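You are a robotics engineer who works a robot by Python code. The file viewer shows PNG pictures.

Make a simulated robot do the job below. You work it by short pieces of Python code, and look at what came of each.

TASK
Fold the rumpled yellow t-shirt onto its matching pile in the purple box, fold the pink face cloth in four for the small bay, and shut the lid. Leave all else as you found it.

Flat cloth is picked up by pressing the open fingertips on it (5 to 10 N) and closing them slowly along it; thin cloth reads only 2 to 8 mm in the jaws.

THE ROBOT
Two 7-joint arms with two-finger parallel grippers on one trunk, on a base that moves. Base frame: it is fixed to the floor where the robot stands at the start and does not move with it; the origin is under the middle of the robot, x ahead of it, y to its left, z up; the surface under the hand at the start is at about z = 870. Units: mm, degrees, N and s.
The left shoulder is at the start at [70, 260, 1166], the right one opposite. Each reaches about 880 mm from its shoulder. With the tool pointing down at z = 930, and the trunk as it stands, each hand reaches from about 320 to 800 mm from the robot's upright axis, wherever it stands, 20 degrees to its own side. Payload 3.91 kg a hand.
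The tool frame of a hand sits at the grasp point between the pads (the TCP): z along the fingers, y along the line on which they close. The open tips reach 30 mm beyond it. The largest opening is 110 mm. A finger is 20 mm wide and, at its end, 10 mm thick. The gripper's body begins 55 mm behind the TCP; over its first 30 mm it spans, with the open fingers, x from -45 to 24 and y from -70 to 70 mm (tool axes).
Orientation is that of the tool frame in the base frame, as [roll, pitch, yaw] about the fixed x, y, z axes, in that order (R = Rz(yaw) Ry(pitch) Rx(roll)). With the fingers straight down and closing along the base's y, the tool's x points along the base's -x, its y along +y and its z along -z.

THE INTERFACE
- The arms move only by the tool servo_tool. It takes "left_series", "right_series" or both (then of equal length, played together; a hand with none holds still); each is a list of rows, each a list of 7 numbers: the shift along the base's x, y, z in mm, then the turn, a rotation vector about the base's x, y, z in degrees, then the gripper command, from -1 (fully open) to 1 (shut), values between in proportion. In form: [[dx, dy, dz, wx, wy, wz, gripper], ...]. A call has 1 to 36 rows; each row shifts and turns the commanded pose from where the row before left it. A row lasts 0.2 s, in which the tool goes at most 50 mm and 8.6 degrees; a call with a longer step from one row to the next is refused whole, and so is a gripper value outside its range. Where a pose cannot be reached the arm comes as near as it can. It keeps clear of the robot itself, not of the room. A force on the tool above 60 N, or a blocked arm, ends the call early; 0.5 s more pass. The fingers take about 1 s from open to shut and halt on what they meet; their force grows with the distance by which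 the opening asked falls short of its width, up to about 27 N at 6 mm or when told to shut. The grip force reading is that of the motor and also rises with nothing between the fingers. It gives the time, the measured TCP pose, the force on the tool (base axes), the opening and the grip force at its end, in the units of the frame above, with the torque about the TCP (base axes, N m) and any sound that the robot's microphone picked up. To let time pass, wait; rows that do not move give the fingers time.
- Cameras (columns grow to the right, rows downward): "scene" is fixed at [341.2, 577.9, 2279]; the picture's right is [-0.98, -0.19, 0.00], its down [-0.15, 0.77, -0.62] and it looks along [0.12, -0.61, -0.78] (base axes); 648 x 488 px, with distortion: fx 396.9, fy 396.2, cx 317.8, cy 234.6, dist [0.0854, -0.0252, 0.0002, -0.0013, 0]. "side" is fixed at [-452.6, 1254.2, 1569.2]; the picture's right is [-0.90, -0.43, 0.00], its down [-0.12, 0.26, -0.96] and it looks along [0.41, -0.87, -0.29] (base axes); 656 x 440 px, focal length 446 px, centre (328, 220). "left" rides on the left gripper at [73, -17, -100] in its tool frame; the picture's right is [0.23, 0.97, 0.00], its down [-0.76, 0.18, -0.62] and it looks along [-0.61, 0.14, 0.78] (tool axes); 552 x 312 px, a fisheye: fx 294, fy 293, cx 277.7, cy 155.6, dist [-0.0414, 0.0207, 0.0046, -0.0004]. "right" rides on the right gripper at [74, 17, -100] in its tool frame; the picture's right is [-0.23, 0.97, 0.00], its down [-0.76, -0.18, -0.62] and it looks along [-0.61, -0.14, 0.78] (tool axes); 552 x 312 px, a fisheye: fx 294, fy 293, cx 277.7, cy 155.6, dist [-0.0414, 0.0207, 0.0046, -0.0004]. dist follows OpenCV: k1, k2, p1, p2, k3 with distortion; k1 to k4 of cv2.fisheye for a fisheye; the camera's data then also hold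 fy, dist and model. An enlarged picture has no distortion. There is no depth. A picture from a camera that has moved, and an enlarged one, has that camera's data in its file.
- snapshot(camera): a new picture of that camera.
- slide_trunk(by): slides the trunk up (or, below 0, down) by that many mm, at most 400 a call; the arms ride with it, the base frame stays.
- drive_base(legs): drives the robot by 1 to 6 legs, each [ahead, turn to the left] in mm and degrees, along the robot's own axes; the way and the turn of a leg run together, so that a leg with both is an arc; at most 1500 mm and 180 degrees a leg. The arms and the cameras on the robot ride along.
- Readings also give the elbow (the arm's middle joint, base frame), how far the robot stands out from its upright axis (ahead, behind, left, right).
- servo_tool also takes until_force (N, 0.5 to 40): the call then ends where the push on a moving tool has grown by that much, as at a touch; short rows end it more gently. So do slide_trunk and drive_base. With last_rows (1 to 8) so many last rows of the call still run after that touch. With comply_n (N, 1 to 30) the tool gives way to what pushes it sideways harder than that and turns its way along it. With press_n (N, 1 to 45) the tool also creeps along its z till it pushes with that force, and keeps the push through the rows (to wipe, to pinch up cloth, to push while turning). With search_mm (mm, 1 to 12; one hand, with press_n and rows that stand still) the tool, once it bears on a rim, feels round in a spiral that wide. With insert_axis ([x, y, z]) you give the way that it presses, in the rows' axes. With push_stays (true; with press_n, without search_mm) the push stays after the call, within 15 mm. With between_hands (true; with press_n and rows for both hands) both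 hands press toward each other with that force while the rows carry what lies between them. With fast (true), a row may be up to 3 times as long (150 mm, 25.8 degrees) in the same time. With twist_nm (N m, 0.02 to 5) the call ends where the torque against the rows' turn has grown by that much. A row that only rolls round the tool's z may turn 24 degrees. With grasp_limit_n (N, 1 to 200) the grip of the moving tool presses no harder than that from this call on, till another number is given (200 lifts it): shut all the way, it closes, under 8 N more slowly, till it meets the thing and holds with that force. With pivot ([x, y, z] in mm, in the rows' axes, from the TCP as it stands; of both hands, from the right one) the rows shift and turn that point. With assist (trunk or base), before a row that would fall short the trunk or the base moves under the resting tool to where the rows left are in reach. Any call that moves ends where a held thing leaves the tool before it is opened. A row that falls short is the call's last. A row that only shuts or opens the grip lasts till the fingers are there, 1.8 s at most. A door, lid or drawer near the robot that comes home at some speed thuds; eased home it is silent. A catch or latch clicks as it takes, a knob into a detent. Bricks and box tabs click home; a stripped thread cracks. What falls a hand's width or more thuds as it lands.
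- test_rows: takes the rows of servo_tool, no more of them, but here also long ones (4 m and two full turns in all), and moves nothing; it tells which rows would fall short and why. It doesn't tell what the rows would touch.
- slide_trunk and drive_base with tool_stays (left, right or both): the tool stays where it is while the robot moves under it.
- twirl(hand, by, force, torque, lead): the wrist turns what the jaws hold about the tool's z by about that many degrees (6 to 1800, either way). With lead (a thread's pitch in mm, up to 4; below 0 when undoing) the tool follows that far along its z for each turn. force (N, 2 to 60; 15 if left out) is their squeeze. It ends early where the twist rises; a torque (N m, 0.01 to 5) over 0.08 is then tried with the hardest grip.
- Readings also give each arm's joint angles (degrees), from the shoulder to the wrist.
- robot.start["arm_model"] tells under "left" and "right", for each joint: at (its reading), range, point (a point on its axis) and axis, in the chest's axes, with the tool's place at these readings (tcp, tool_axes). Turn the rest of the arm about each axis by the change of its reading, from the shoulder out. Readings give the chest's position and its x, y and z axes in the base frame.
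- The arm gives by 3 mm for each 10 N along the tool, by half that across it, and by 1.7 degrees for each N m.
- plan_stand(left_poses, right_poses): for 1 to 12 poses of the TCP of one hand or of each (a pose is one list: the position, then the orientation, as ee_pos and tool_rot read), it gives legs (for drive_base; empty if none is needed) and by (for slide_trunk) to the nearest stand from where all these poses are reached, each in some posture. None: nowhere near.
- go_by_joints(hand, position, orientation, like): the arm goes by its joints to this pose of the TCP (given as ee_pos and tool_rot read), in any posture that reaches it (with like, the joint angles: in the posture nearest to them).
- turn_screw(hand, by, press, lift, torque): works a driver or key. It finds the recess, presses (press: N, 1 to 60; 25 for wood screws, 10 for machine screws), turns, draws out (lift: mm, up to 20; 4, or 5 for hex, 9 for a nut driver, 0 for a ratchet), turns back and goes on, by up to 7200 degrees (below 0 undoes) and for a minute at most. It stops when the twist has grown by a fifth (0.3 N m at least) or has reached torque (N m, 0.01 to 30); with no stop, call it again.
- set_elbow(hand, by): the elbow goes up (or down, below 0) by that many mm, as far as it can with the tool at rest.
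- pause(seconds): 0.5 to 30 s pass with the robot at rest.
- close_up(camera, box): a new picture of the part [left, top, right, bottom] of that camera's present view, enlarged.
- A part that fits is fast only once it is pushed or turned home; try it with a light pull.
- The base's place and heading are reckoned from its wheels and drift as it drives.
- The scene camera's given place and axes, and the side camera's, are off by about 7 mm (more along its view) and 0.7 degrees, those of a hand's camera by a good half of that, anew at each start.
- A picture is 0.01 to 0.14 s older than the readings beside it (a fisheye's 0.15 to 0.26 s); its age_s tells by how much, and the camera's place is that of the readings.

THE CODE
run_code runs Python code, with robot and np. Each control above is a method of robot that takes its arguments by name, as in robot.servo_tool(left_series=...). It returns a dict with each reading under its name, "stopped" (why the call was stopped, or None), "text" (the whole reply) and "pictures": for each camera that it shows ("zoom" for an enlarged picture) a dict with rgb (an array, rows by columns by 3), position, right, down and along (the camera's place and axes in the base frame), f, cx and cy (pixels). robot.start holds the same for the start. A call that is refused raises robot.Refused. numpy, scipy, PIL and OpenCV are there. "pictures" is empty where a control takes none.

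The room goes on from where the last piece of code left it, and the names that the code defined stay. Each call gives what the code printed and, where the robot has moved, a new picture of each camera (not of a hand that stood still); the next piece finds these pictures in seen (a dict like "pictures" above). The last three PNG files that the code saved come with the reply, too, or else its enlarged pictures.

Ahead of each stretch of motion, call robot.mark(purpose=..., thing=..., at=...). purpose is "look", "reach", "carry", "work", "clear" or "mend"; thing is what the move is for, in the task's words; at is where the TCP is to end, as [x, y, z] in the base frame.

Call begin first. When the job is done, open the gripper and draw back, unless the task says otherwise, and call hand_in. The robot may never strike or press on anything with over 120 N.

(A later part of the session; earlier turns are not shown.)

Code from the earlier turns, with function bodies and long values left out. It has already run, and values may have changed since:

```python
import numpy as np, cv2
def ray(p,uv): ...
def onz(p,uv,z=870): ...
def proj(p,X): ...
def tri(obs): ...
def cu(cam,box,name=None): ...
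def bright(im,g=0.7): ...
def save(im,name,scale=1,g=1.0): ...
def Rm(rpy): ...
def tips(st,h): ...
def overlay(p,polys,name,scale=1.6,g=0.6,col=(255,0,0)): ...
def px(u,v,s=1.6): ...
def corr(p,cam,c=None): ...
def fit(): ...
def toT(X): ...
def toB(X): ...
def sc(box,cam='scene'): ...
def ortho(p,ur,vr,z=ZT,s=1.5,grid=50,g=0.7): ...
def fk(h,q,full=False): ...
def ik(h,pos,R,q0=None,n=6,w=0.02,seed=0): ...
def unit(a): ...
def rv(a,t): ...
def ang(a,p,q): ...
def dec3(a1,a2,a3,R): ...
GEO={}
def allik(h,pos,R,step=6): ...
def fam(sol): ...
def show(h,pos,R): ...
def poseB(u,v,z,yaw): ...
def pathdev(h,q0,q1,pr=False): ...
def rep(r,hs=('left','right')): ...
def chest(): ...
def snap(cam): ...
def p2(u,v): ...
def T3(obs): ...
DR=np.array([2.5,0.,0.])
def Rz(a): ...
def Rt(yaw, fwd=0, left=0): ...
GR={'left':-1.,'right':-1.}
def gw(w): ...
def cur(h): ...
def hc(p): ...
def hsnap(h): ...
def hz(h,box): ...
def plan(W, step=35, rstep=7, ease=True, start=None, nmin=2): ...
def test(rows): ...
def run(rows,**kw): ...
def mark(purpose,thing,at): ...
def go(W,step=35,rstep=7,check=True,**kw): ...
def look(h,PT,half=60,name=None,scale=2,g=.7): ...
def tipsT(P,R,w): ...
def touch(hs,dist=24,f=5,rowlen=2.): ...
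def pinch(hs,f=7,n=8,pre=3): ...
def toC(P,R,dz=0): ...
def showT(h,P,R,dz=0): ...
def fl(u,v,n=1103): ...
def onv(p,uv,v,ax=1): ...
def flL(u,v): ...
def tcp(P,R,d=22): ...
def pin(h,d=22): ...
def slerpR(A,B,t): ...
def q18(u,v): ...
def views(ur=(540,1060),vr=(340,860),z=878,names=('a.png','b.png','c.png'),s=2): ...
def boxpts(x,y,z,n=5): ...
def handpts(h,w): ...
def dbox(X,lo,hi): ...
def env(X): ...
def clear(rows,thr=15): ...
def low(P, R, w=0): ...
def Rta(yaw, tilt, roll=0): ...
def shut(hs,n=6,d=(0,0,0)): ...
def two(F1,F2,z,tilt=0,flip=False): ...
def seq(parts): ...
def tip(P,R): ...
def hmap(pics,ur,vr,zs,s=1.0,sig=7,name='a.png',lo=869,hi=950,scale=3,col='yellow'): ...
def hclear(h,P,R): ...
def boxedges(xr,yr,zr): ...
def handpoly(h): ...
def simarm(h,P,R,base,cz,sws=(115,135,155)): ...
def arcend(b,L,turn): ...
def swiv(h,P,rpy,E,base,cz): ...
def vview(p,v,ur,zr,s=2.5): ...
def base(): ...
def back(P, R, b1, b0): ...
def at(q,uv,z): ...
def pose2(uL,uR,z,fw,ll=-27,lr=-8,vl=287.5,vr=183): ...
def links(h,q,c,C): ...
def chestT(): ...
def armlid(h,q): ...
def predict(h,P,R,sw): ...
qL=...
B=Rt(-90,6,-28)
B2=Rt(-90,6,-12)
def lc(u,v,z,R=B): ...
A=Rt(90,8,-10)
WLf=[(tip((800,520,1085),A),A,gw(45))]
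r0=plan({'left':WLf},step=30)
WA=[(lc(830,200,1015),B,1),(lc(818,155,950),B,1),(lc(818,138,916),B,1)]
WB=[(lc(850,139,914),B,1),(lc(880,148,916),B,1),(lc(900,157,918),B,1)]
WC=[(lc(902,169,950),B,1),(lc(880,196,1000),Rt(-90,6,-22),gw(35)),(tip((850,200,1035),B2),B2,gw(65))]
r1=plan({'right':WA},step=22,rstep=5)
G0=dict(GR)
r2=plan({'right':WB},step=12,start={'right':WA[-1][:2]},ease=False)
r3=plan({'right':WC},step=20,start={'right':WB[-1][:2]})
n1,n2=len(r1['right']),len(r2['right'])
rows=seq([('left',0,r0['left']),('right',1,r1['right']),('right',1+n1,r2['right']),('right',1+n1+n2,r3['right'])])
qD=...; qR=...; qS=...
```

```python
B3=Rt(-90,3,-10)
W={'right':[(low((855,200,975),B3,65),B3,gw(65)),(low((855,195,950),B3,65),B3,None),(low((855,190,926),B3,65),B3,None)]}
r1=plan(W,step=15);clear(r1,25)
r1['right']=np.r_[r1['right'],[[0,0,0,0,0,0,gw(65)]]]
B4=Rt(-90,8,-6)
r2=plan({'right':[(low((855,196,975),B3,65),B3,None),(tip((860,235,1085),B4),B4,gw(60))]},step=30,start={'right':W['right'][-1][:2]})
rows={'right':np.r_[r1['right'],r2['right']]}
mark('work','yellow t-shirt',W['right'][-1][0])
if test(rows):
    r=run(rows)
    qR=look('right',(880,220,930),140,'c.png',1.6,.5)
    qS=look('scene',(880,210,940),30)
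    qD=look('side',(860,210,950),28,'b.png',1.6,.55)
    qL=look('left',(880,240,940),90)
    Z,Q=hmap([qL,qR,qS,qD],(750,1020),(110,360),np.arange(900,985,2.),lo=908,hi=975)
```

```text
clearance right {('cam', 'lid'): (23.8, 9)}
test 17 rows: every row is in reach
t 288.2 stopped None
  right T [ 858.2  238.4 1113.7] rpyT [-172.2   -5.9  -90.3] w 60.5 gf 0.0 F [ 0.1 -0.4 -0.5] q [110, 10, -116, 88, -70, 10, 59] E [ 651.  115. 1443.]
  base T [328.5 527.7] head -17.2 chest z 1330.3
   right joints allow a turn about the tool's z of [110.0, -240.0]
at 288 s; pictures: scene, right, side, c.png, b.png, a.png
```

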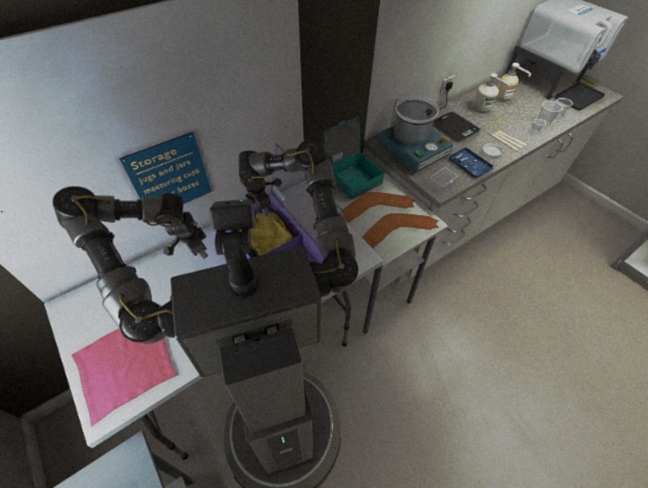

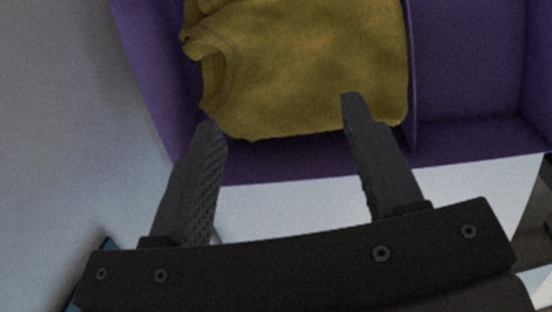

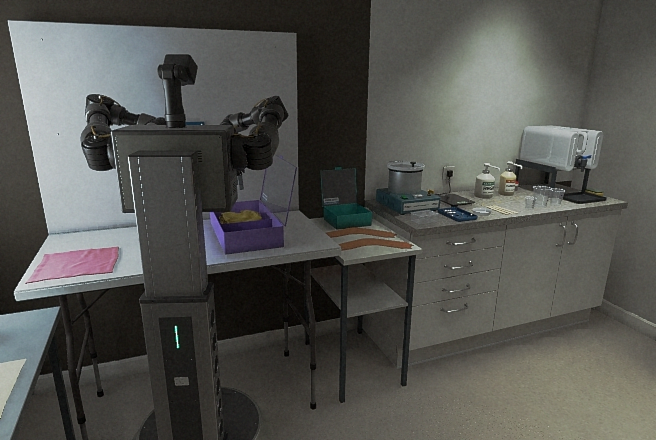

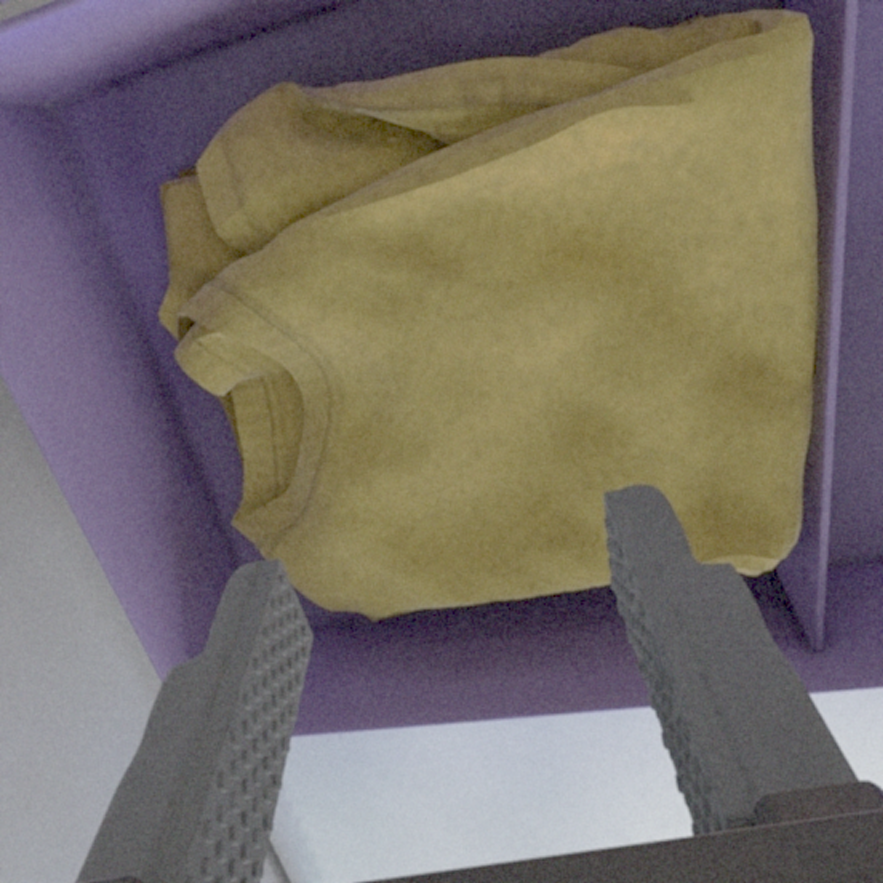

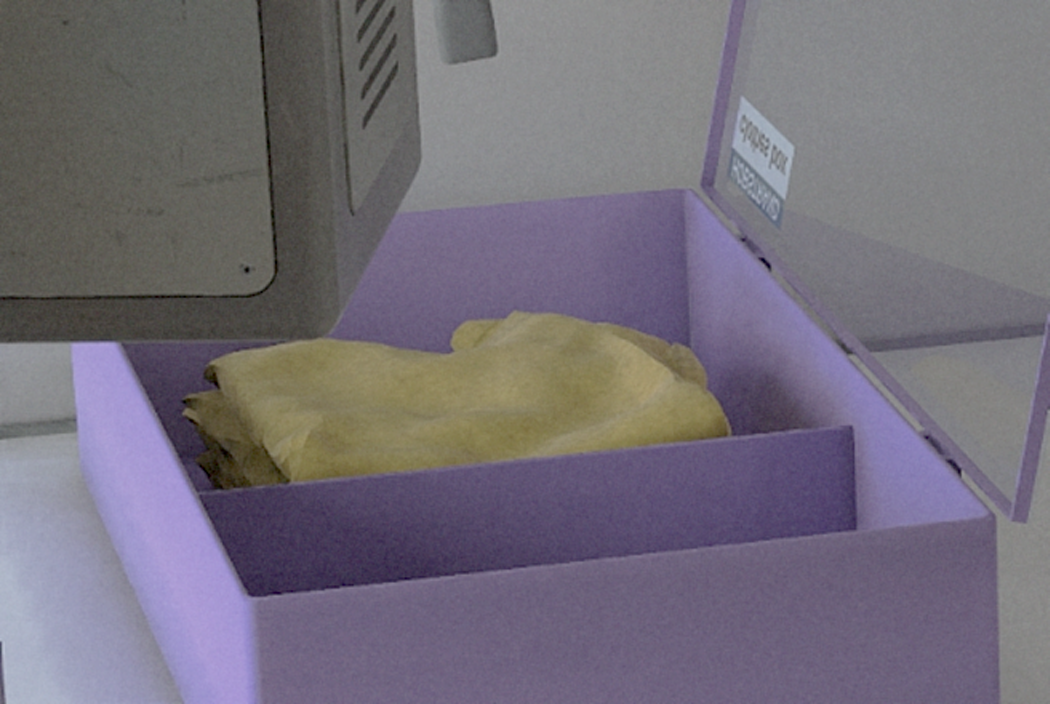

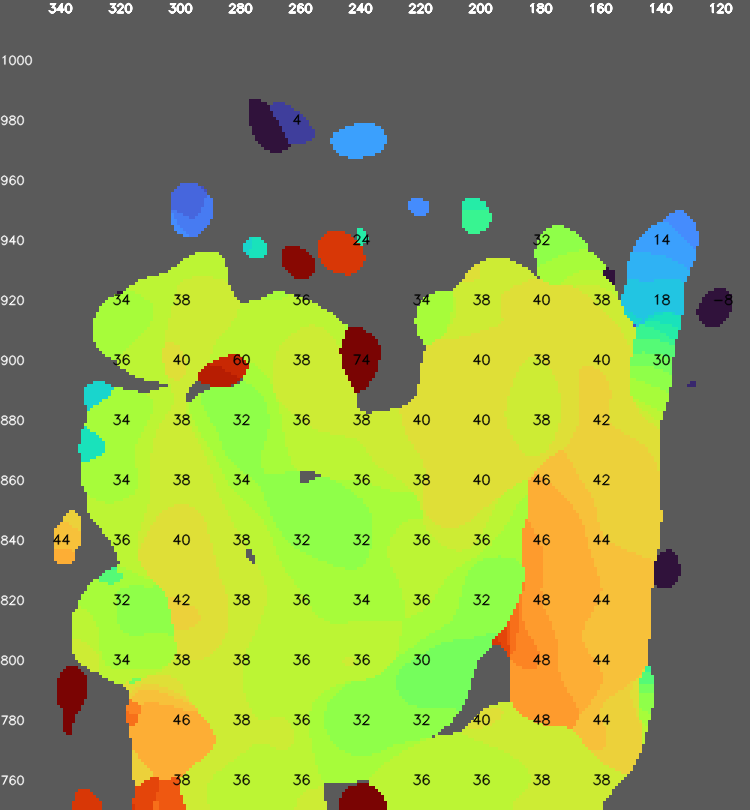

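```python
qS=look('scene',(665,918,875),62)
save(ortho(qS,(440,860),(720,1120),z=874,s=2),'a.png')
def marg(h,P,R,b,cz):
    C=Rm([0,0,b[2]]);c=np.array([b[0],b[1],cz]);p=C.T@(np.array(P,float)-c);Rr=C.T@R
    Wr=p+Rr@GEO[h]['wt'];d=np.linalg.norm(Wr-GEO[h]['P'][1])
    if d>612 or Wr[0]<250: return -1
    sol=allik(h,p,Rr,step=12)
    sol=sol[(sol[:,1]<90)&(sol[:,8]>110)&(sol[:,8]<175)] if len(sol) else sol
    return sol[:,7].max() if len(sol) else -1
def ok_any(h,P,Rs,b,cz): return max(marg(h,tip(P,R),R,b,cz) for R in Rs)
import time;t0=time.time()
for bu,bv,hd in [(u,v,hd) for u in(230,260,290) for v in(600,650) for hd in(10,20,30)]:
    b=(bu,bv,hd);o=[]
    for cz in(1200,1300):
        o.append([int(ok_any('left',(538,1039,872),[Rt(90,6,-5)],b,cz)),int(ok_any('right',(538,803,872),[Rt(-90,6,l) for l in(5,15)],b,cz)),
           int(ok_any('left',(792,1039,888),[Rt(90,-15,l) for l in(0,10)],b,cz)),int(ok_any('right',(792,803,888),[Rt(-90,-15,l) for l in(5,15)],b,cz))])
    print(b,o)
print(time.time()-t0)
```

```text
(230, 600, 10) [[11, 1, -1, -1], [22, 1, -1, -1]]
(230, 600, 20) [[20, 9, -1, 18], [23, 10, -1, -1]]
(230, 600, 30) [[24, 9, -1, 31], [28, 13, -1, 30]]
(230, 650, 10) [[5, 7, 0, -1], [17, 8, -1, -1]]
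(230, 650, 20) [[15, 9, -1, 27], [23, 11, -1, 23]]
(230, 650, 30) [[24, 6, -1, 29], [28, 14, -1, 32]]
(260, 600, 10) [[6, -1, 8, -1], [17, -1, -1, -1]]
(260, 600, 20) [[15, 5, -1, 20], [24, 6, -1, 18]]
(260, 600, 30) [[25, 5, -1, 30], [26, 9, -1, 32]]
(260, 650, 10) [[0, 3, 7, 14], [12, 5, 10, -1]]
(260, 650, 20) [[9, 6, -1, 28], [20, 7, -1, 25]]
(260, 650, 30) [[19, 2, -1, 28], [26, 10, -1, 30]]
(290, 600, 10) [[1, -1, 7, 7], [13, -1, 10, -1]]
(290, 600, 20) [[9, 1, 3, 22], [20, 3, -1, 21]]
(290, 600, 30) [[19, 4, -1, 29], [24, 5, -1, 30]]
(290, 650, 10) [[-1, -1, 11, 17], [7, -1, 15, 13]]
(290, 650, 20) [[3, 2, 9, 28], [14, 2, -1, 26]]
(290, 650, 30) [[13, -1, -1, 28], [24, 4, -1, 29]]
2.8981823921203613
at 288 s; pictures: a.png
```

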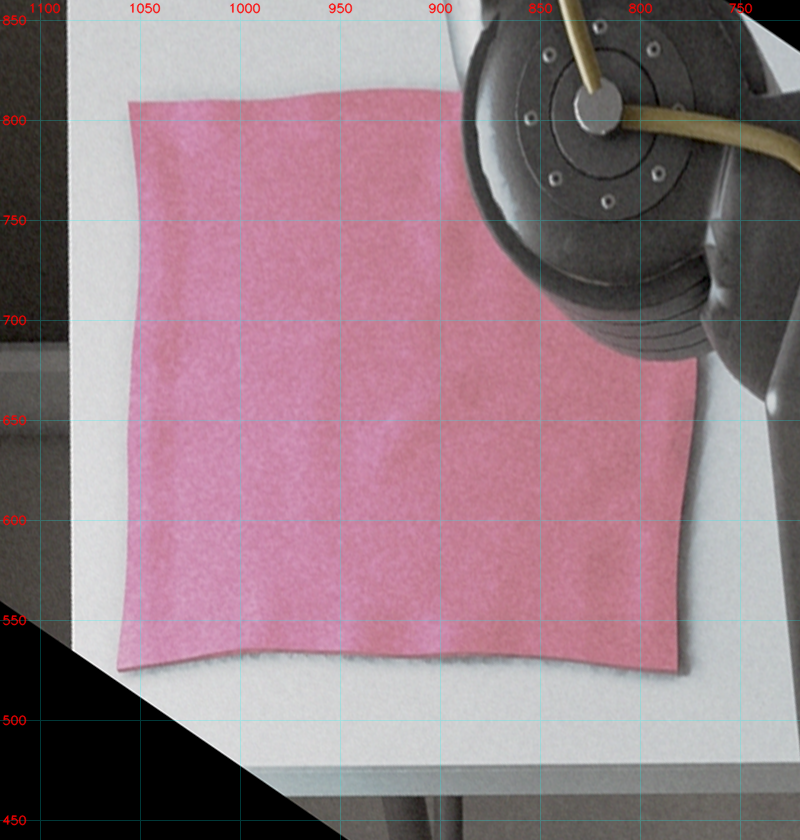

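```python
b0=base()
for legs,F in(([[-175,0],[20,32]],125),([[-200,0],[30,32]],135),([[-200,0],[30,36]],150)):
    S1=b0
    for L,T in legs: S1=arcend(S1,L,T)
    S2=arcend(S1,F,0);print(np.round(S1),np.round(S2))
    for cz in(1190,1240):
        f=lambda h,P,Rs,b:int(ok_any(h,P,Rs,b,cz))
        print('  ',cz,'pinch',f('left',(538,1039,872),[Rt(90,6,-3)],S1),f('right',(538,803,872),[Rt(-90,6,8)],S1),
          'apex1',f('left',(650,1039,1000),[Rt(90,0,0)],S1),f('right',(650,803,1000),[Rt(-90,0,8)],S1),
          'apex2',f('left',(650,1039,1000),[Rt(90,0,0)],S2),f('right',(650,803,1000),[Rt(-90,0,8)],S2),
          'rel',f('left',(792,1039,888),[Rt(90,-20,5)],S2),f('right',(792,803,888),[Rt(-90,-20,8)],S2),
          'fold2',f('left',(735,1045,872),[Rt(0,0,-8)],S2),f('left',(735,920,1000),[Rt(0,0,10)],S2),f('left',(735,795,900),[Rt(0,0,25)],S2),
          'spine',f('right',(735,905,875),[Rt(0,0,0)],S2),f('left',(735,905,875),[Rt(0,0,-5)],S2))
```

```text
[179. 579.  15.] [299. 611.  15.]
   1190 pinch 22 4 apex1 12 11 apex2 15 11 rel 3 9 fold2 19 19 7 spine -1 22
   1240 pinch 23 3 apex1 13 10 apex2 13 10 rel 5 8 fold2 20 17 5 spine -1 21
[165. 586.  15.] [295. 621.  15.]
   1190 pinch 22 5 apex1 13 12 apex2 16 12 rel 2 11 fold2 20 19 5 spine -1 23
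   1240 pinch 24 5 apex1 12 11 apex2 14 11 rel 4 9 fold2 20 17 4 spine -1 21
[164. 587.  19.] [306. 636.  19.]
   1190 pinch 21 10 apex1 16 14 apex2 20 17 rel 1 20 fold2 22 22 0 spine 1 25
   1240 pinch 25 9 apex1 15 14 apex2 18 16 rel 3 19 fold2 21 20 -1 spine 1 23
at 288 s; pictures: none, as the robot has not moved
```

```python
def best(h,P,R,b,cz):
    C=Rm([0,0,b[2]]);c=np.array([b[0],b[1],cz]);p=C.T@(tip(P,R)-c);Rr=C.T@R
    d=np.linalg.norm(p+Rr@GEO[h]['wt']-GEO[h]['P'][1]);sol=allik(h,p,Rr,step=6)
    sol=sol[(sol[:,1]<90)&(sol[:,8]>100)] if len(sol) else sol
    if not len(sol): return f'd{d:.0f} none'
    s=sol[sol[:,7].argmax()];return f'd{d:.0f} mg{s[7]:.0f} sw{s[8]:.0f}({sol[:,8].min():.0f}-{sol[:,8].max():.0f}) {s[:7].round().astype(int).tolist()}'
S1=(165,586,17);S2=(299,627,17)
for l in(0,8,16): print('Rpinch',l,best('right',(538,803,872),Rt(-90,6,l),S1,1220))
for l,f in((0,-20),(8,-20),(-8,-20),(0,-14),(-8,-14)): print('Lrel',l,f,best('left',(792,1039,888),Rt(90,f,l),S2,1220))
for l in(0,8,16): print('Rrel',l,best('right',(792,803,888),Rt(-90,-20,l),S2,1220))
for l,f in((25,0),(25,10),(25,-10),(18,0),(32,0)): print('L2',l,f,best('left',(735,795,900),Rt(0,f,l),S2,1220))
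```

```text
Rpinch 0 d508 mg4 sw122(116-128) [93, -19, -106, 87, -77, -1, 123]
Rpinch 8 d482 mg9 sw115(109-139) [90, -13, -102, 95, -75, -11, 125]
Rpinch 16 d458 mg14 sw114(102-144) [89, -9, -102, 102, -69, -18, 126]
Lrel 0 -20 d608 mg4 sw173(167-173) [96, 2, -143, 44, -77, 49, 19]
Lrel 8 -20 d602 mg4 sw171(165-171) [97, -1, -143, 48, -77, 43, 24]
Lrel -8 -20 d616 mg3 sw177(177-177) [94, 3, -141, 38, -81, 55, 10]
Lrel 0 -14 d586 mg13 sw156(144-168) [99, 8, -134, 57, -71, 37, 29]
Lrel -8 -14 d594 mg14 sw157(145-169) [98, 11, -133, 53, -70, 44, 24]
Rrel 0 d600 mg8 sw149(137-173) [94, -15, -120, 48, -72, 43, 81]
Rrel 8 d581 mg16 sw132(114-174) [92, -6, -110, 58, -68, 33, 85]
Rrel 16 d563 mg22 sw123(105-171) [90, 1, -105, 67, -62, 27, 88]
L2 25 0 d501 mg4 sw144(144-150) [104, -18, -121, 90, -80, 13, -4]
L2 25 10 d469 mg5 sw143(143-149) [105, -18, -121, 99, -79, 3, 7]
L2 25 -10 d534 mg1 sw150(150-150) [104, -22, -126, 78, -80, 26, -16]
L2 18 0 d489 mg8 sw144(132-156) [106, -15, -121, 93, -73, 13, -3]
L2 32 0 d514 none
at 288 s; pictures: none, as the robot has not moved
```

```python
b0=base();legs=[[-185,0],[12,34]];S1=b0
for L,T in legs: S1=arcend(S1,L,T)
print(np.round(S1,1))
A=Rt(90,6,-3);B=Rt(-90,6,12)
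W={'left':[(*back(tip((540,1036,1070),A),A,S1,b0),gw(34))],'right':[(*back(tip((540,800,1070),B),B,S1,b0),gw(34))]}
print(W['left'][0][0],W['right'][0][0])
rows=plan(W,step=35,rstep=6);clear(rows,40)
mark('reach','pink face cloth',(538,1039,905))
if test(rows):
    r=run(rows)
    r=rep(robot.drive_base(legs=legs))
    if not r['stopped']: rep(robot.slide_trunk(by=-115))
    qL=hsnap('left');qR=hsnap('right');qS=look('scene',(665,918,875),62)
    save(ortho(qL,(440,860),(720,1120),z=874,s=2),'a.png');save(ortho(qR,(440,860),(720,1120),z=874,s=2),'b.png');save(ortho(qS,(440,860),(720,1120),z=874,s=2),'c.png')
```

```text
[161.1 582.4  16.8]
[ 892.1  695.  1099.8] [ 755.8  492.8 1099.2]
 clearance left {}
 clearance right {}
test 10 rows: every row is in reach
t 290.8 stopped None
  left T [ 894.1  694.5 1099.6] rpyT [173.8   3.   55.8] w 34.3 gf 0.0 F [ 0.1 -0.   0. ] q [113, 49, -118, 115, -68, 6, 48] E [ 795.  935. 1422.]
  right T [ 758.6  492.5 1099.9] rpyT [-173.7   11.7 -123.2] w 34.3 gf 0.0 F [ 0.4 -0.2 -0.5] q [105, -9, -101, 104, -69, -1, 130] E [ 687.  237. 1419.]
  base T [328.5 527.7] head -17.2 chest z 1330.6
   left joints allow a turn about the tool's z of [220.0, -120.0]
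   right joints allow a turn about the tool's z of [40.0, -270.0]
t 294.4 stopped None
  left T [ 537.  1039.1 1099.1] rpyT [173.7   3.   90.2] w 34.3 gf 0.0 F [-0.7  0.2  0. ] q [113, 49, -118, 115, -68, 6, 48] E [ 320. 1181. 1421.]
  right T [ 538.8  795.3 1099.3] rpyT [-173.9   12.1  -88.9] w 34.3 gf 0.0 F [-0.2 -0.1 -0.1] q [104, -9, -101, 105, -68, -2, 130] E [ 625.  542. 1418.]
  base T [163.  580.7] head 17.0 chest z 1330.6
t 296.5 stopped None
  left T [ 536.9 1038.3  984.8] rpyT [173.7   3.   90.2] w 34.3 gf 0.0 F [-0.6  0.1  0.2] q [113, 49, -118, 115, -68, 6, 48] E [ 320. 1181. 1307.]
  right T [538.6 794.6 985.5] rpyT [-173.8   12.1  -88.9] w 34.3 gf 0.1 F [ 0.1 -0.1 -0.4] q [105, -9, -100, 105, -69, -2, 130] E [ 625.  542. 1303.]
  base T [163.  580.7] head 17.0 chest z 1215.4
at 296 s; pictures: scene, right, left, side, a.png, b.png, c.png
```

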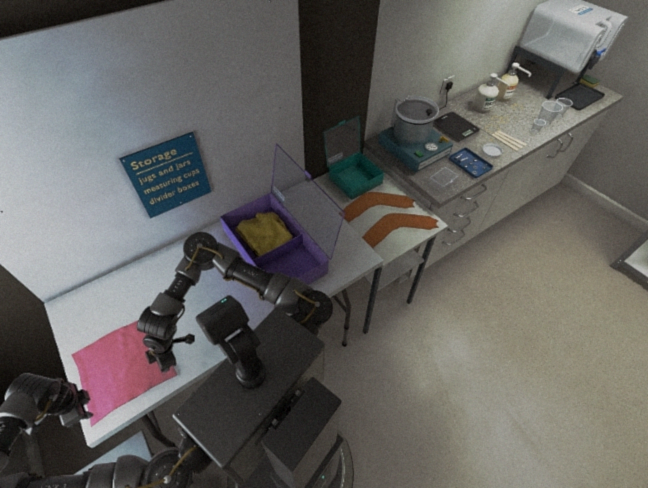

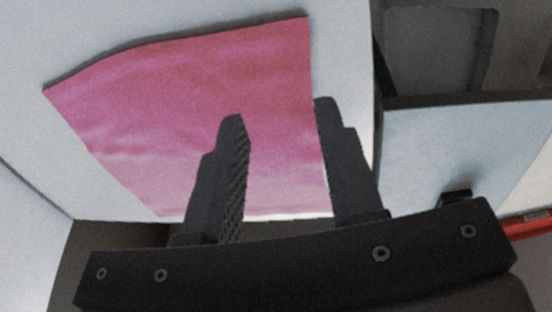

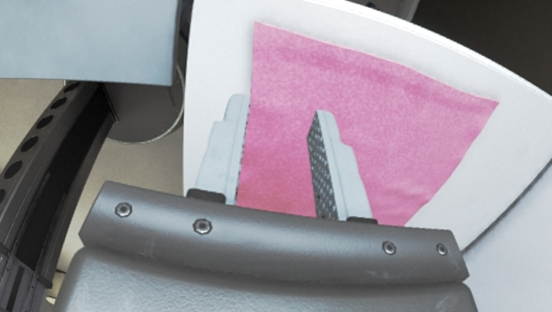

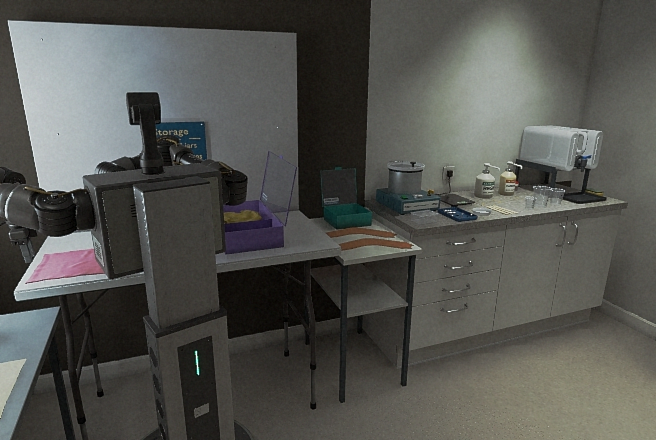

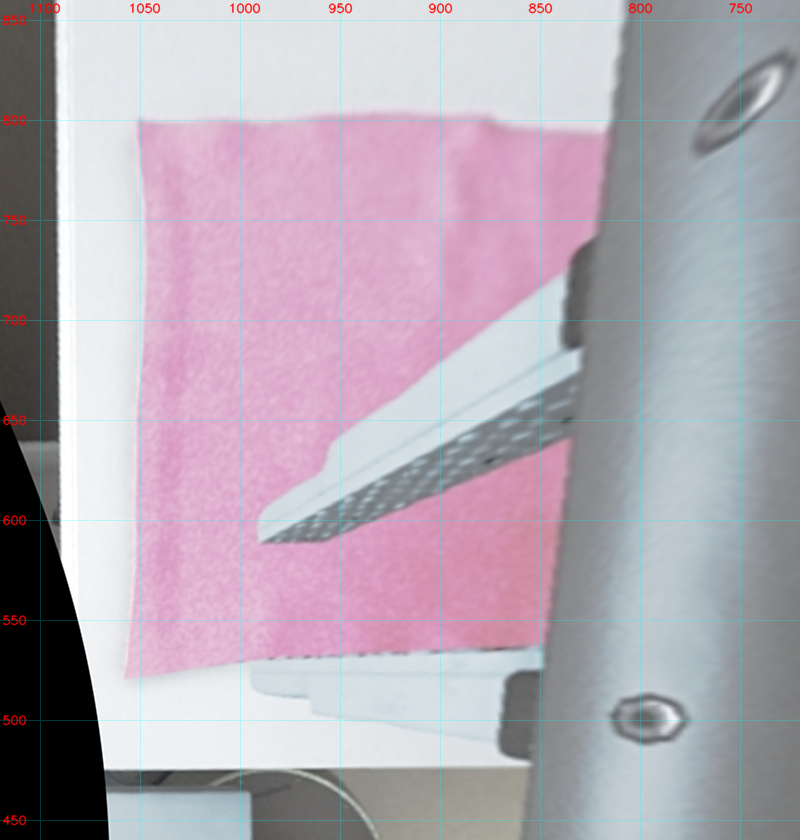

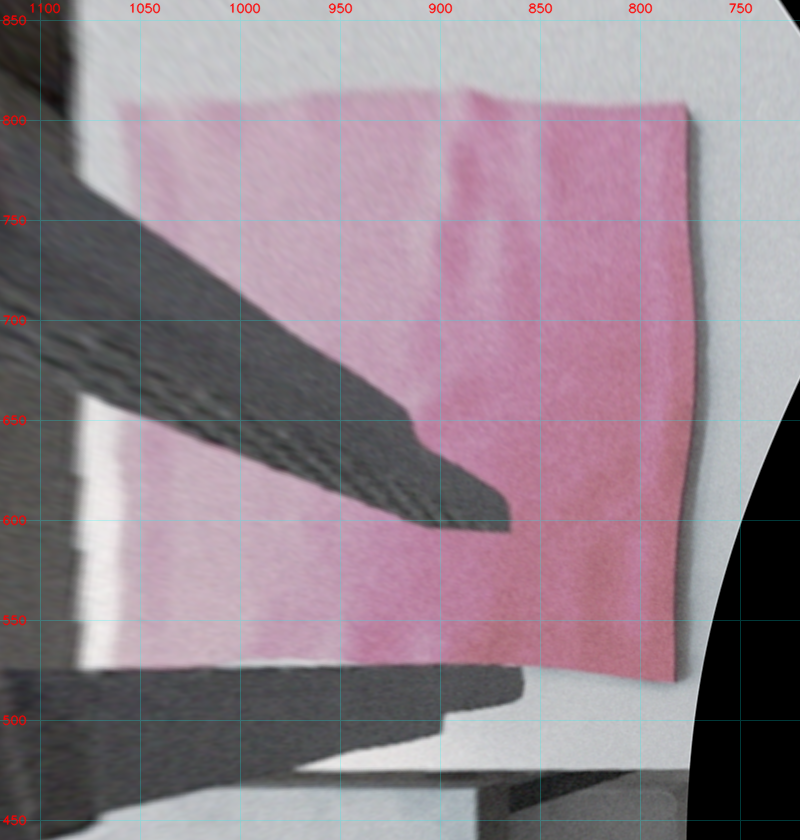

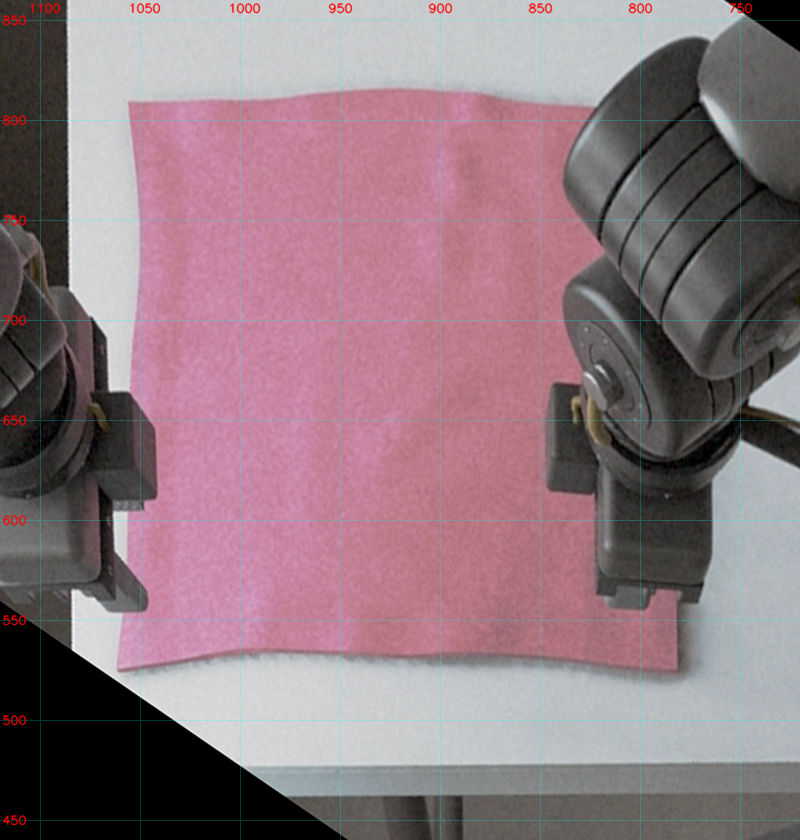

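```python
DR[:]=[-2.5,-1.5,0]
A=Rt(90,3,-2);B=Rt(-90,3,10);w=30
PL=low((539,1038,878),A,w);PR=low((537.5,805,878),B,w)
rows=plan({'left':[(PL+[0,0,25],A,gw(w)),(PL,A,None)],'right':[(PR+[0,0,25],B,gw(w)),(PR,B,None)]},step=16)
if test(rows):
    run(rows)
    pinch(['left','right'],f=6,n=6,pre=5)
    for h in('left','right'):
        p,R=cur(h);print(h,p+R[:,2]*30)
    look('left',(540,1038,878),70,'a.png',1.6)
    look('right',(540,805,878),70,'b.png',1.6)
    qS=look('scene',(665,918,875),62);save(ortho(qS,(440,860),(720,1120),z=874,s=2),'c.png')
```

```text
test 7 rows: every row is in reach
t 298.2 stopped None
  left T [ 535.8 1038.   909. ] rpyT [177.    2.   90.1] w 31.2 gf 0.0 F [-0.5  0.2  0.5] q [103, 46, -120, 111, -64, 1, 46] E [ 347. 1175. 1264.]
  right T [534.1 798.5 908.9] rpyT [-177.1   10.2  -89.5] w 30.7 gf 0.1 F [ 0.4 -0.1  0. ] q [96, -11, -106, 98, -66, -6, 125] E [ 627.  556. 1242.]
  base T [163.  580.7] head 17.0 chest z 1215.4
   left joints allow a turn about the tool's z of [220.0, -130.0]
   right joints allow a turn about the tool's z of [50.0, -200.0]
t 307.0 stopped None
  left T [ 536.2 1036.5  903.1] rpyT [176.7   2.1  90. ] w 5.5 gf 6.5 F [ 0.5 -0.1  5.9] q [102, 46, -120, 110, -64, 0, 45] E [ 347. 1176. 1258.]
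  right T [534.1 799.6 903.5] rpyT [-177.     9.9  -89.8] w 4.3 gf 26.9 F [0.6 0.5 5.3] q [95, -11, -106, 97, -66, -6, 125] E [ 627.  558. 1236.]
  base T [163.  580.7] head 17.0 chest z 1215.4
   left_mean force [0.33, -0.16, 5.4]
   right_mean force [0.42, -0.34, 5.57]
   left joints allow a turn about the tool's z of [220.0, -130.0]
   right joints allow a turn about the tool's z of [50.0, -210.0]
left [ 540.4 1036.9  873.2]
right [538.2 806.3 874. ]
at 307 s; pictures: scene, right, left, side, a.png, b.png, c.png
```

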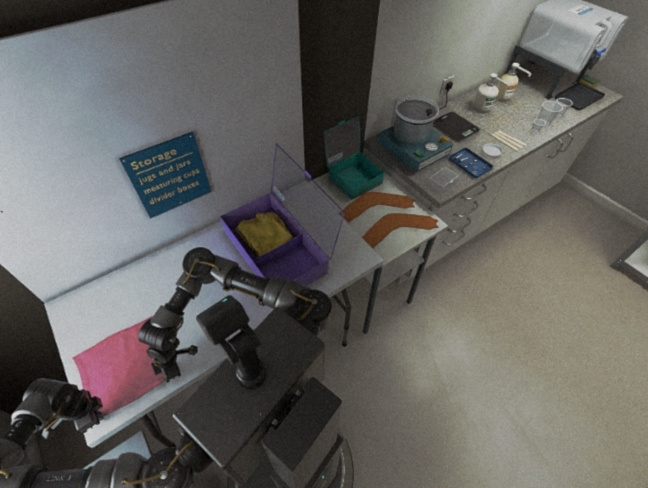

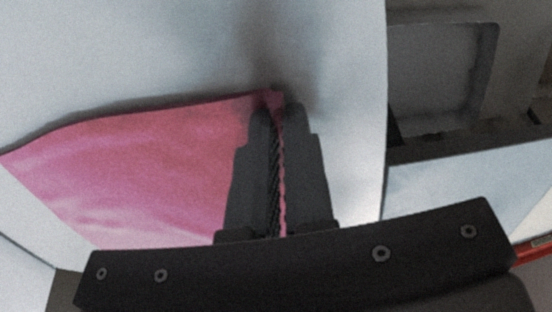

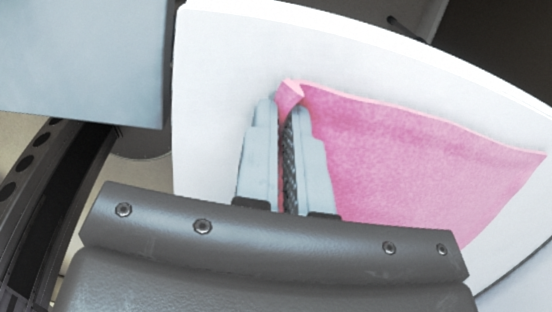

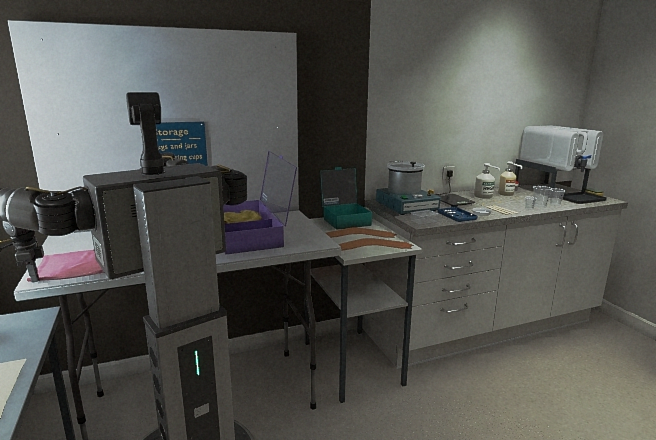

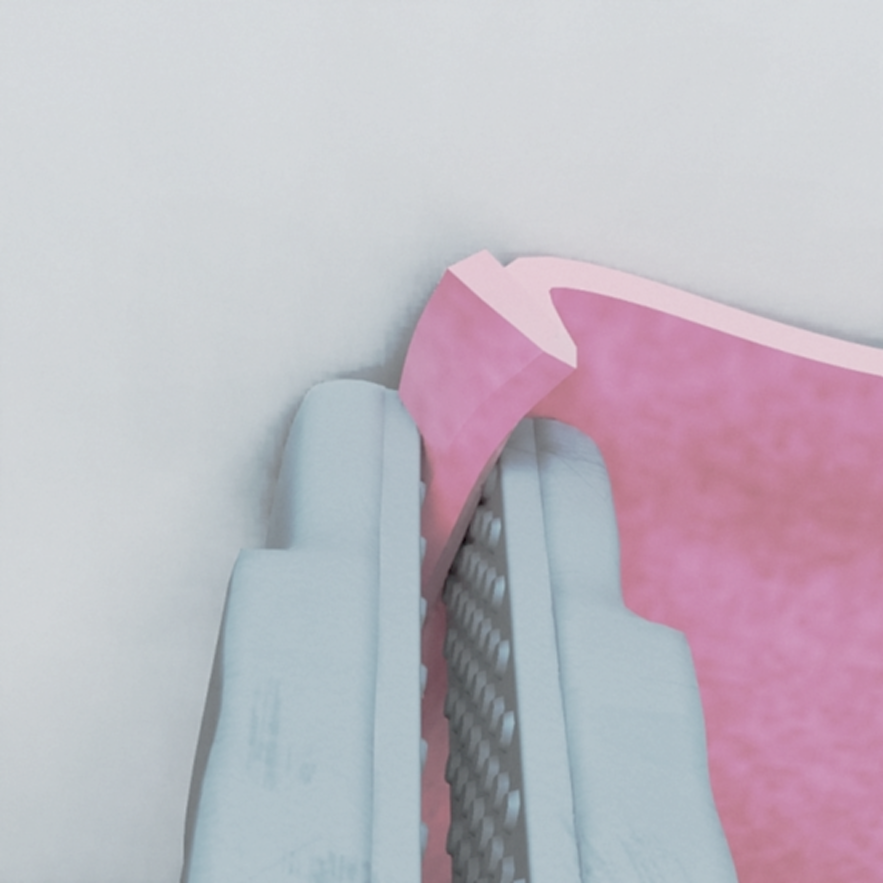

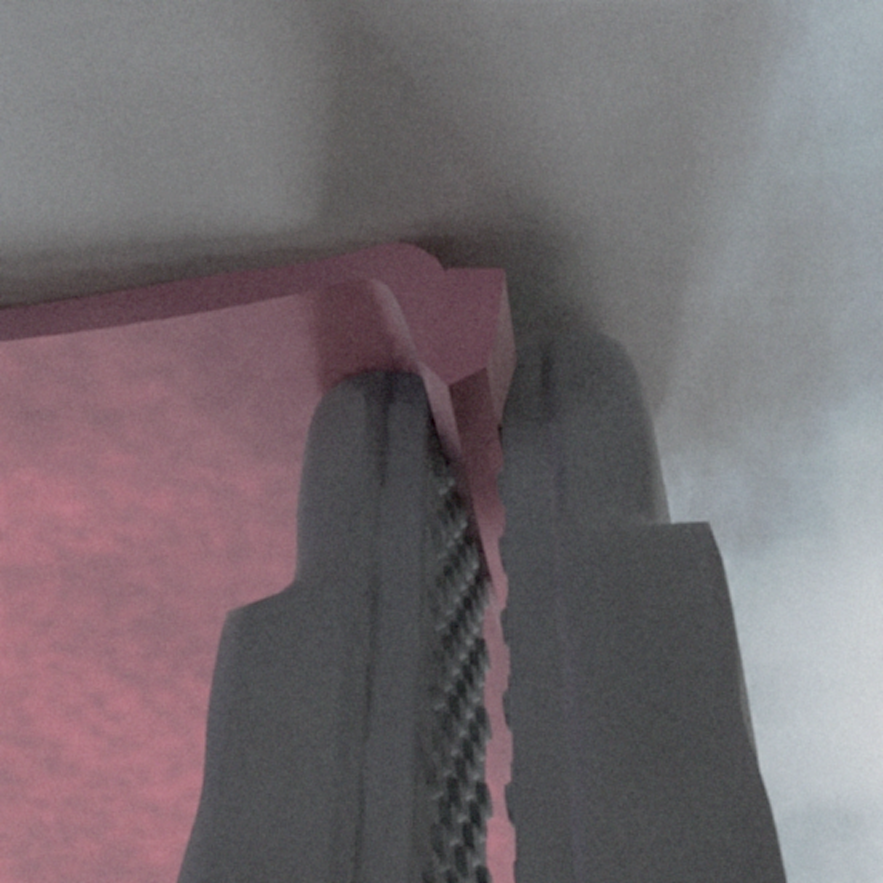

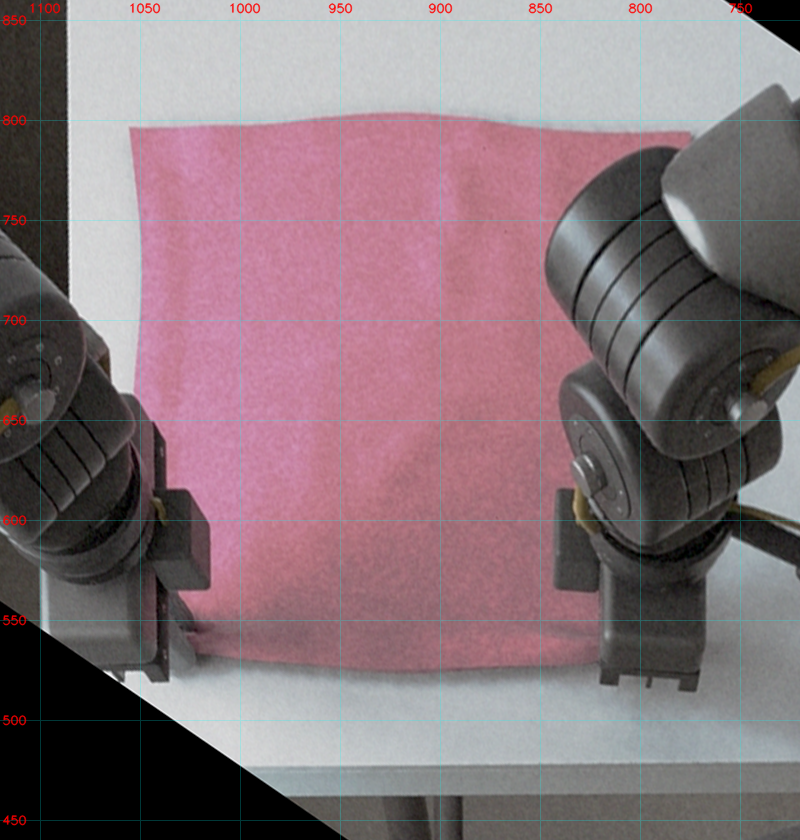

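```python
pts=[(549,900,3,0),(588,945,3,.3),(645,984,0,.6)]
W={'left':[(tip((u+1,1037-6*k,z),Rt(90,t,-2)),Rt(90,t,-2),1) for u,z,t,k in pts],'right':[(tip((u-1,805.5-6*k,z+1),Rt(-90,t,10)),Rt(-90,t,10),1) for u,z,t,k in pts]}
rows=plan(W,step=16,rstep=4)
mark('work','pink face cloth',(782,1031,918))
if test(rows):
    r=run(rows)
    if not r['stopped']: r=rep(robot.drive_base(legs=[[140,0]],tool_stays='both'))
    qL=hsnap('left');qR=hsnap('right');qS=look('scene',(665,918,875),62)
    save(ortho(qL,(520,860),(720,1120),z=874,s=2),'a.png');save(ortho(qR,(520,860),(720,1120),z=874,s=2),'b.png');save(ortho(qS,(520,860),(720,1120),z=874,s=2),'c.png')
```

```text
test 12 rows: every row is in reach
t 309.9 stopped None
  left T [ 642.9 1033.2 1011.4] rpyT [-179.8    1.8   90. ] w 5.3 gf 5.6 F [-0.8 -0.6  0. ] q [111, 30, -118, 84, -74, 21, 35] E [ 416. 1106. 1322.]
  right T [ 641.8  795.1 1012.2] rpyT [-179.7   10.1  -89.8] w 4.1 gf 26.8 F [-0.1  0.4 -0.2] q [105, -4, -102, 84, -68, 14, 107] E [ 640.  512. 1309.]
  base T [163.  580.7] head 17.0 chest z 1215.8
   left joints allow a turn about the tool's z of [220.0, -140.0]
   right joints allow a turn about the tool's z of [70.0, -300.0]
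t 313.6 stopped None
  left T [ 642.3 1033.4 1010.9] rpyT [-179.8    1.8   90. ] w 5.3 gf 5.9 F [-0.2 -0.2  0.2] q [114, 44, -113, 122, -75, 13, 59] E [ 476. 1203. 1325.]
  right T [ 640.9  795.3 1011.9] rpyT [179.8  10.  -89.9] w 4.1 gf 27.2 F [ 0.1  0.2 -0.2] q [105, -4, -95, 114, -71, 5, 136] E [ 770.  555. 1314.]
  base T [297.1 626.4] head 17.1 chest z 1216.2
at 314 s; pictures: scene, right, left, side, a.png, b.png, c.png
```

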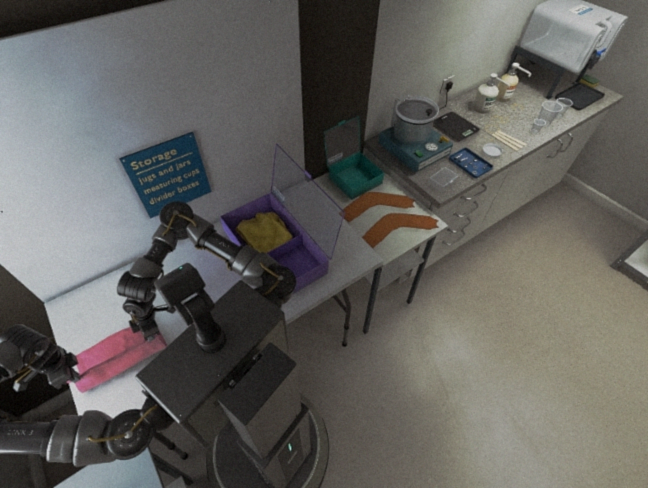

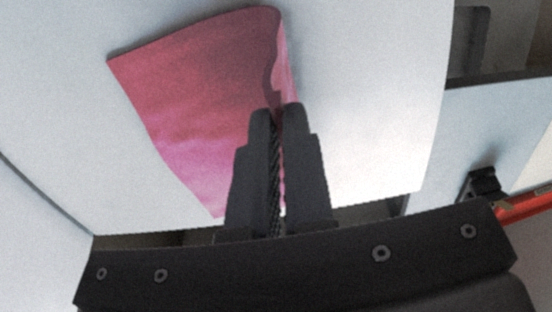

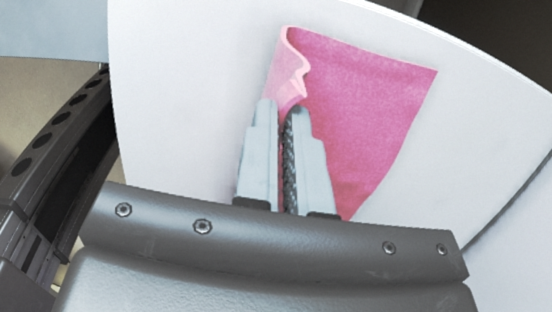

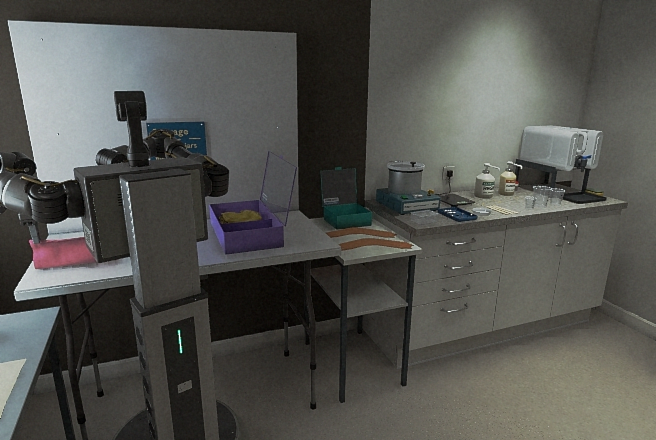

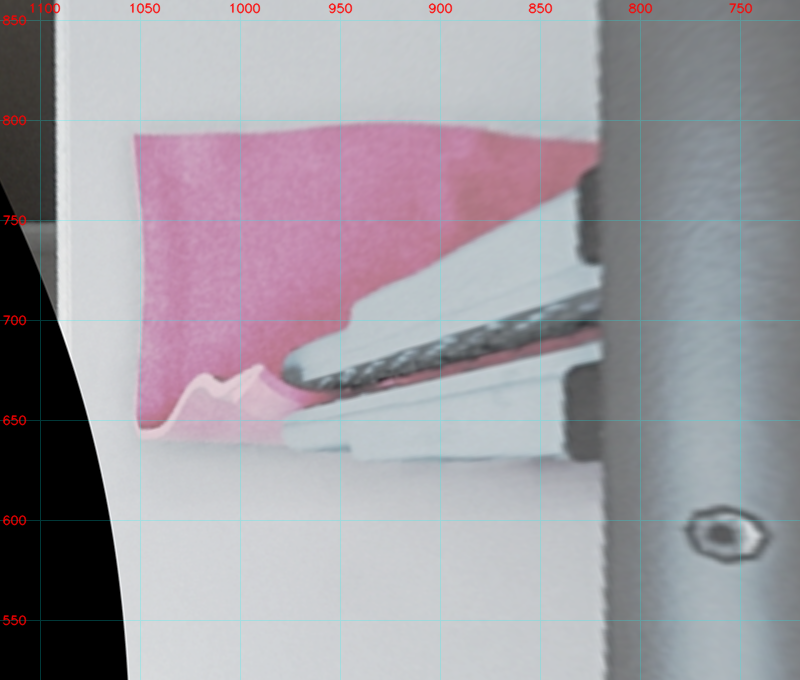

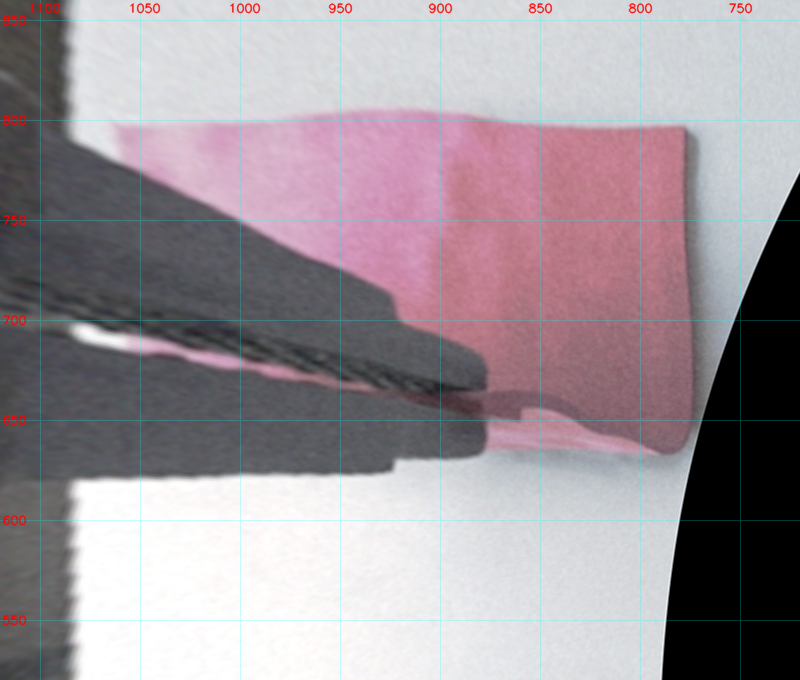

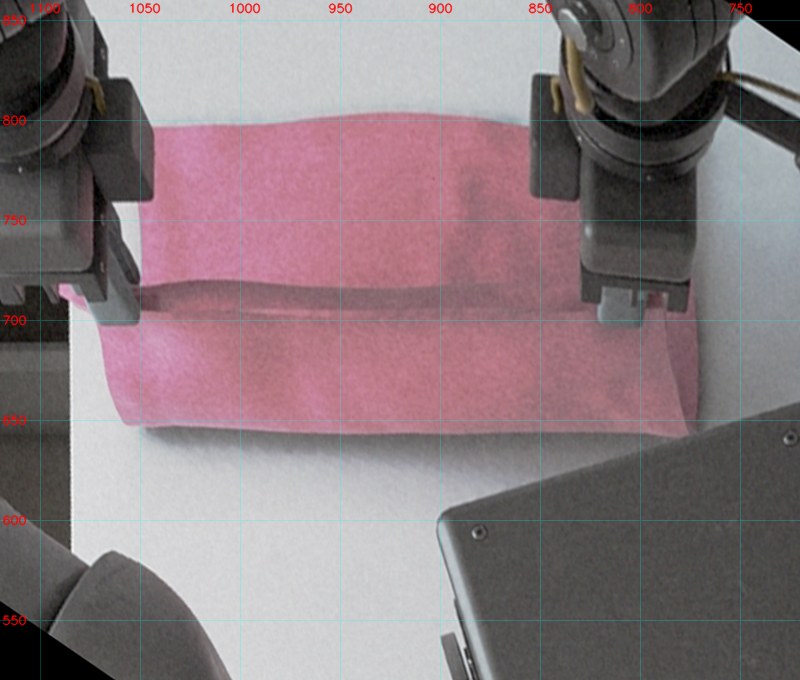

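```python
pts=[(700,972,-7),(745,938,-14),(767,905,-18),(772,888,-19)]
W={'left':[(tip((u,1030,z),Rt(90,t,0)),Rt(90,t,0),1) for u,z,t in pts],'right':[(tip((u+1,800.5,z+1),Rt(-90,t,10)),Rt(-90,t,10),1) for u,z,t in pts]}
rows=plan(W,step=16,rstep=4)
if test(rows):
    r=run(rows)
    for h in('left','right'):
        p,R=cur(h);print(h,p+R[:,2]*30)
    qL=look('left',(760,1035,880),110,'a.png',1.6)
    qR=look('right',(760,800,880),110,'b.png',1.6)
    qS=look('scene',(720,918,875),62);save(ortho(qS,(560,860),(720,1120),z=880,s=2),'c.png')
```

```text
test 13 rows: every row is in reach
t 316.9 stopped None
  left T [ 778.8 1028.4  916.4] rpyT [-161.3    0.1   90. ] w 5.3 gf 5.7 F [-0.4  0.2  0.5] q [101, 10, -134, 63, -73, 39, 31] E [ 633. 1043. 1265.]
  right T [779.9 794.  917.3] rpyT [160.9   9.8 -91.7] w 4.1 gf 26.8 F [ 0.4 -0.3 -0.2] q [94, 2, -108, 76, -62, 26, 95] E [ 798.  522. 1230.]
  base T [297.1 626.3] head 17.1 chest z 1215.7
   left joints allow a turn about the tool's z of [210.0, -140.0]
   right joints allow a turn about the tool's z of [80.0, -290.0]
left [ 771.7 1029.8  888. ]
right [772.8 800.6 889.4]
at 317 s; pictures: scene, right, left, side, a.png, b.png, c.png
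```

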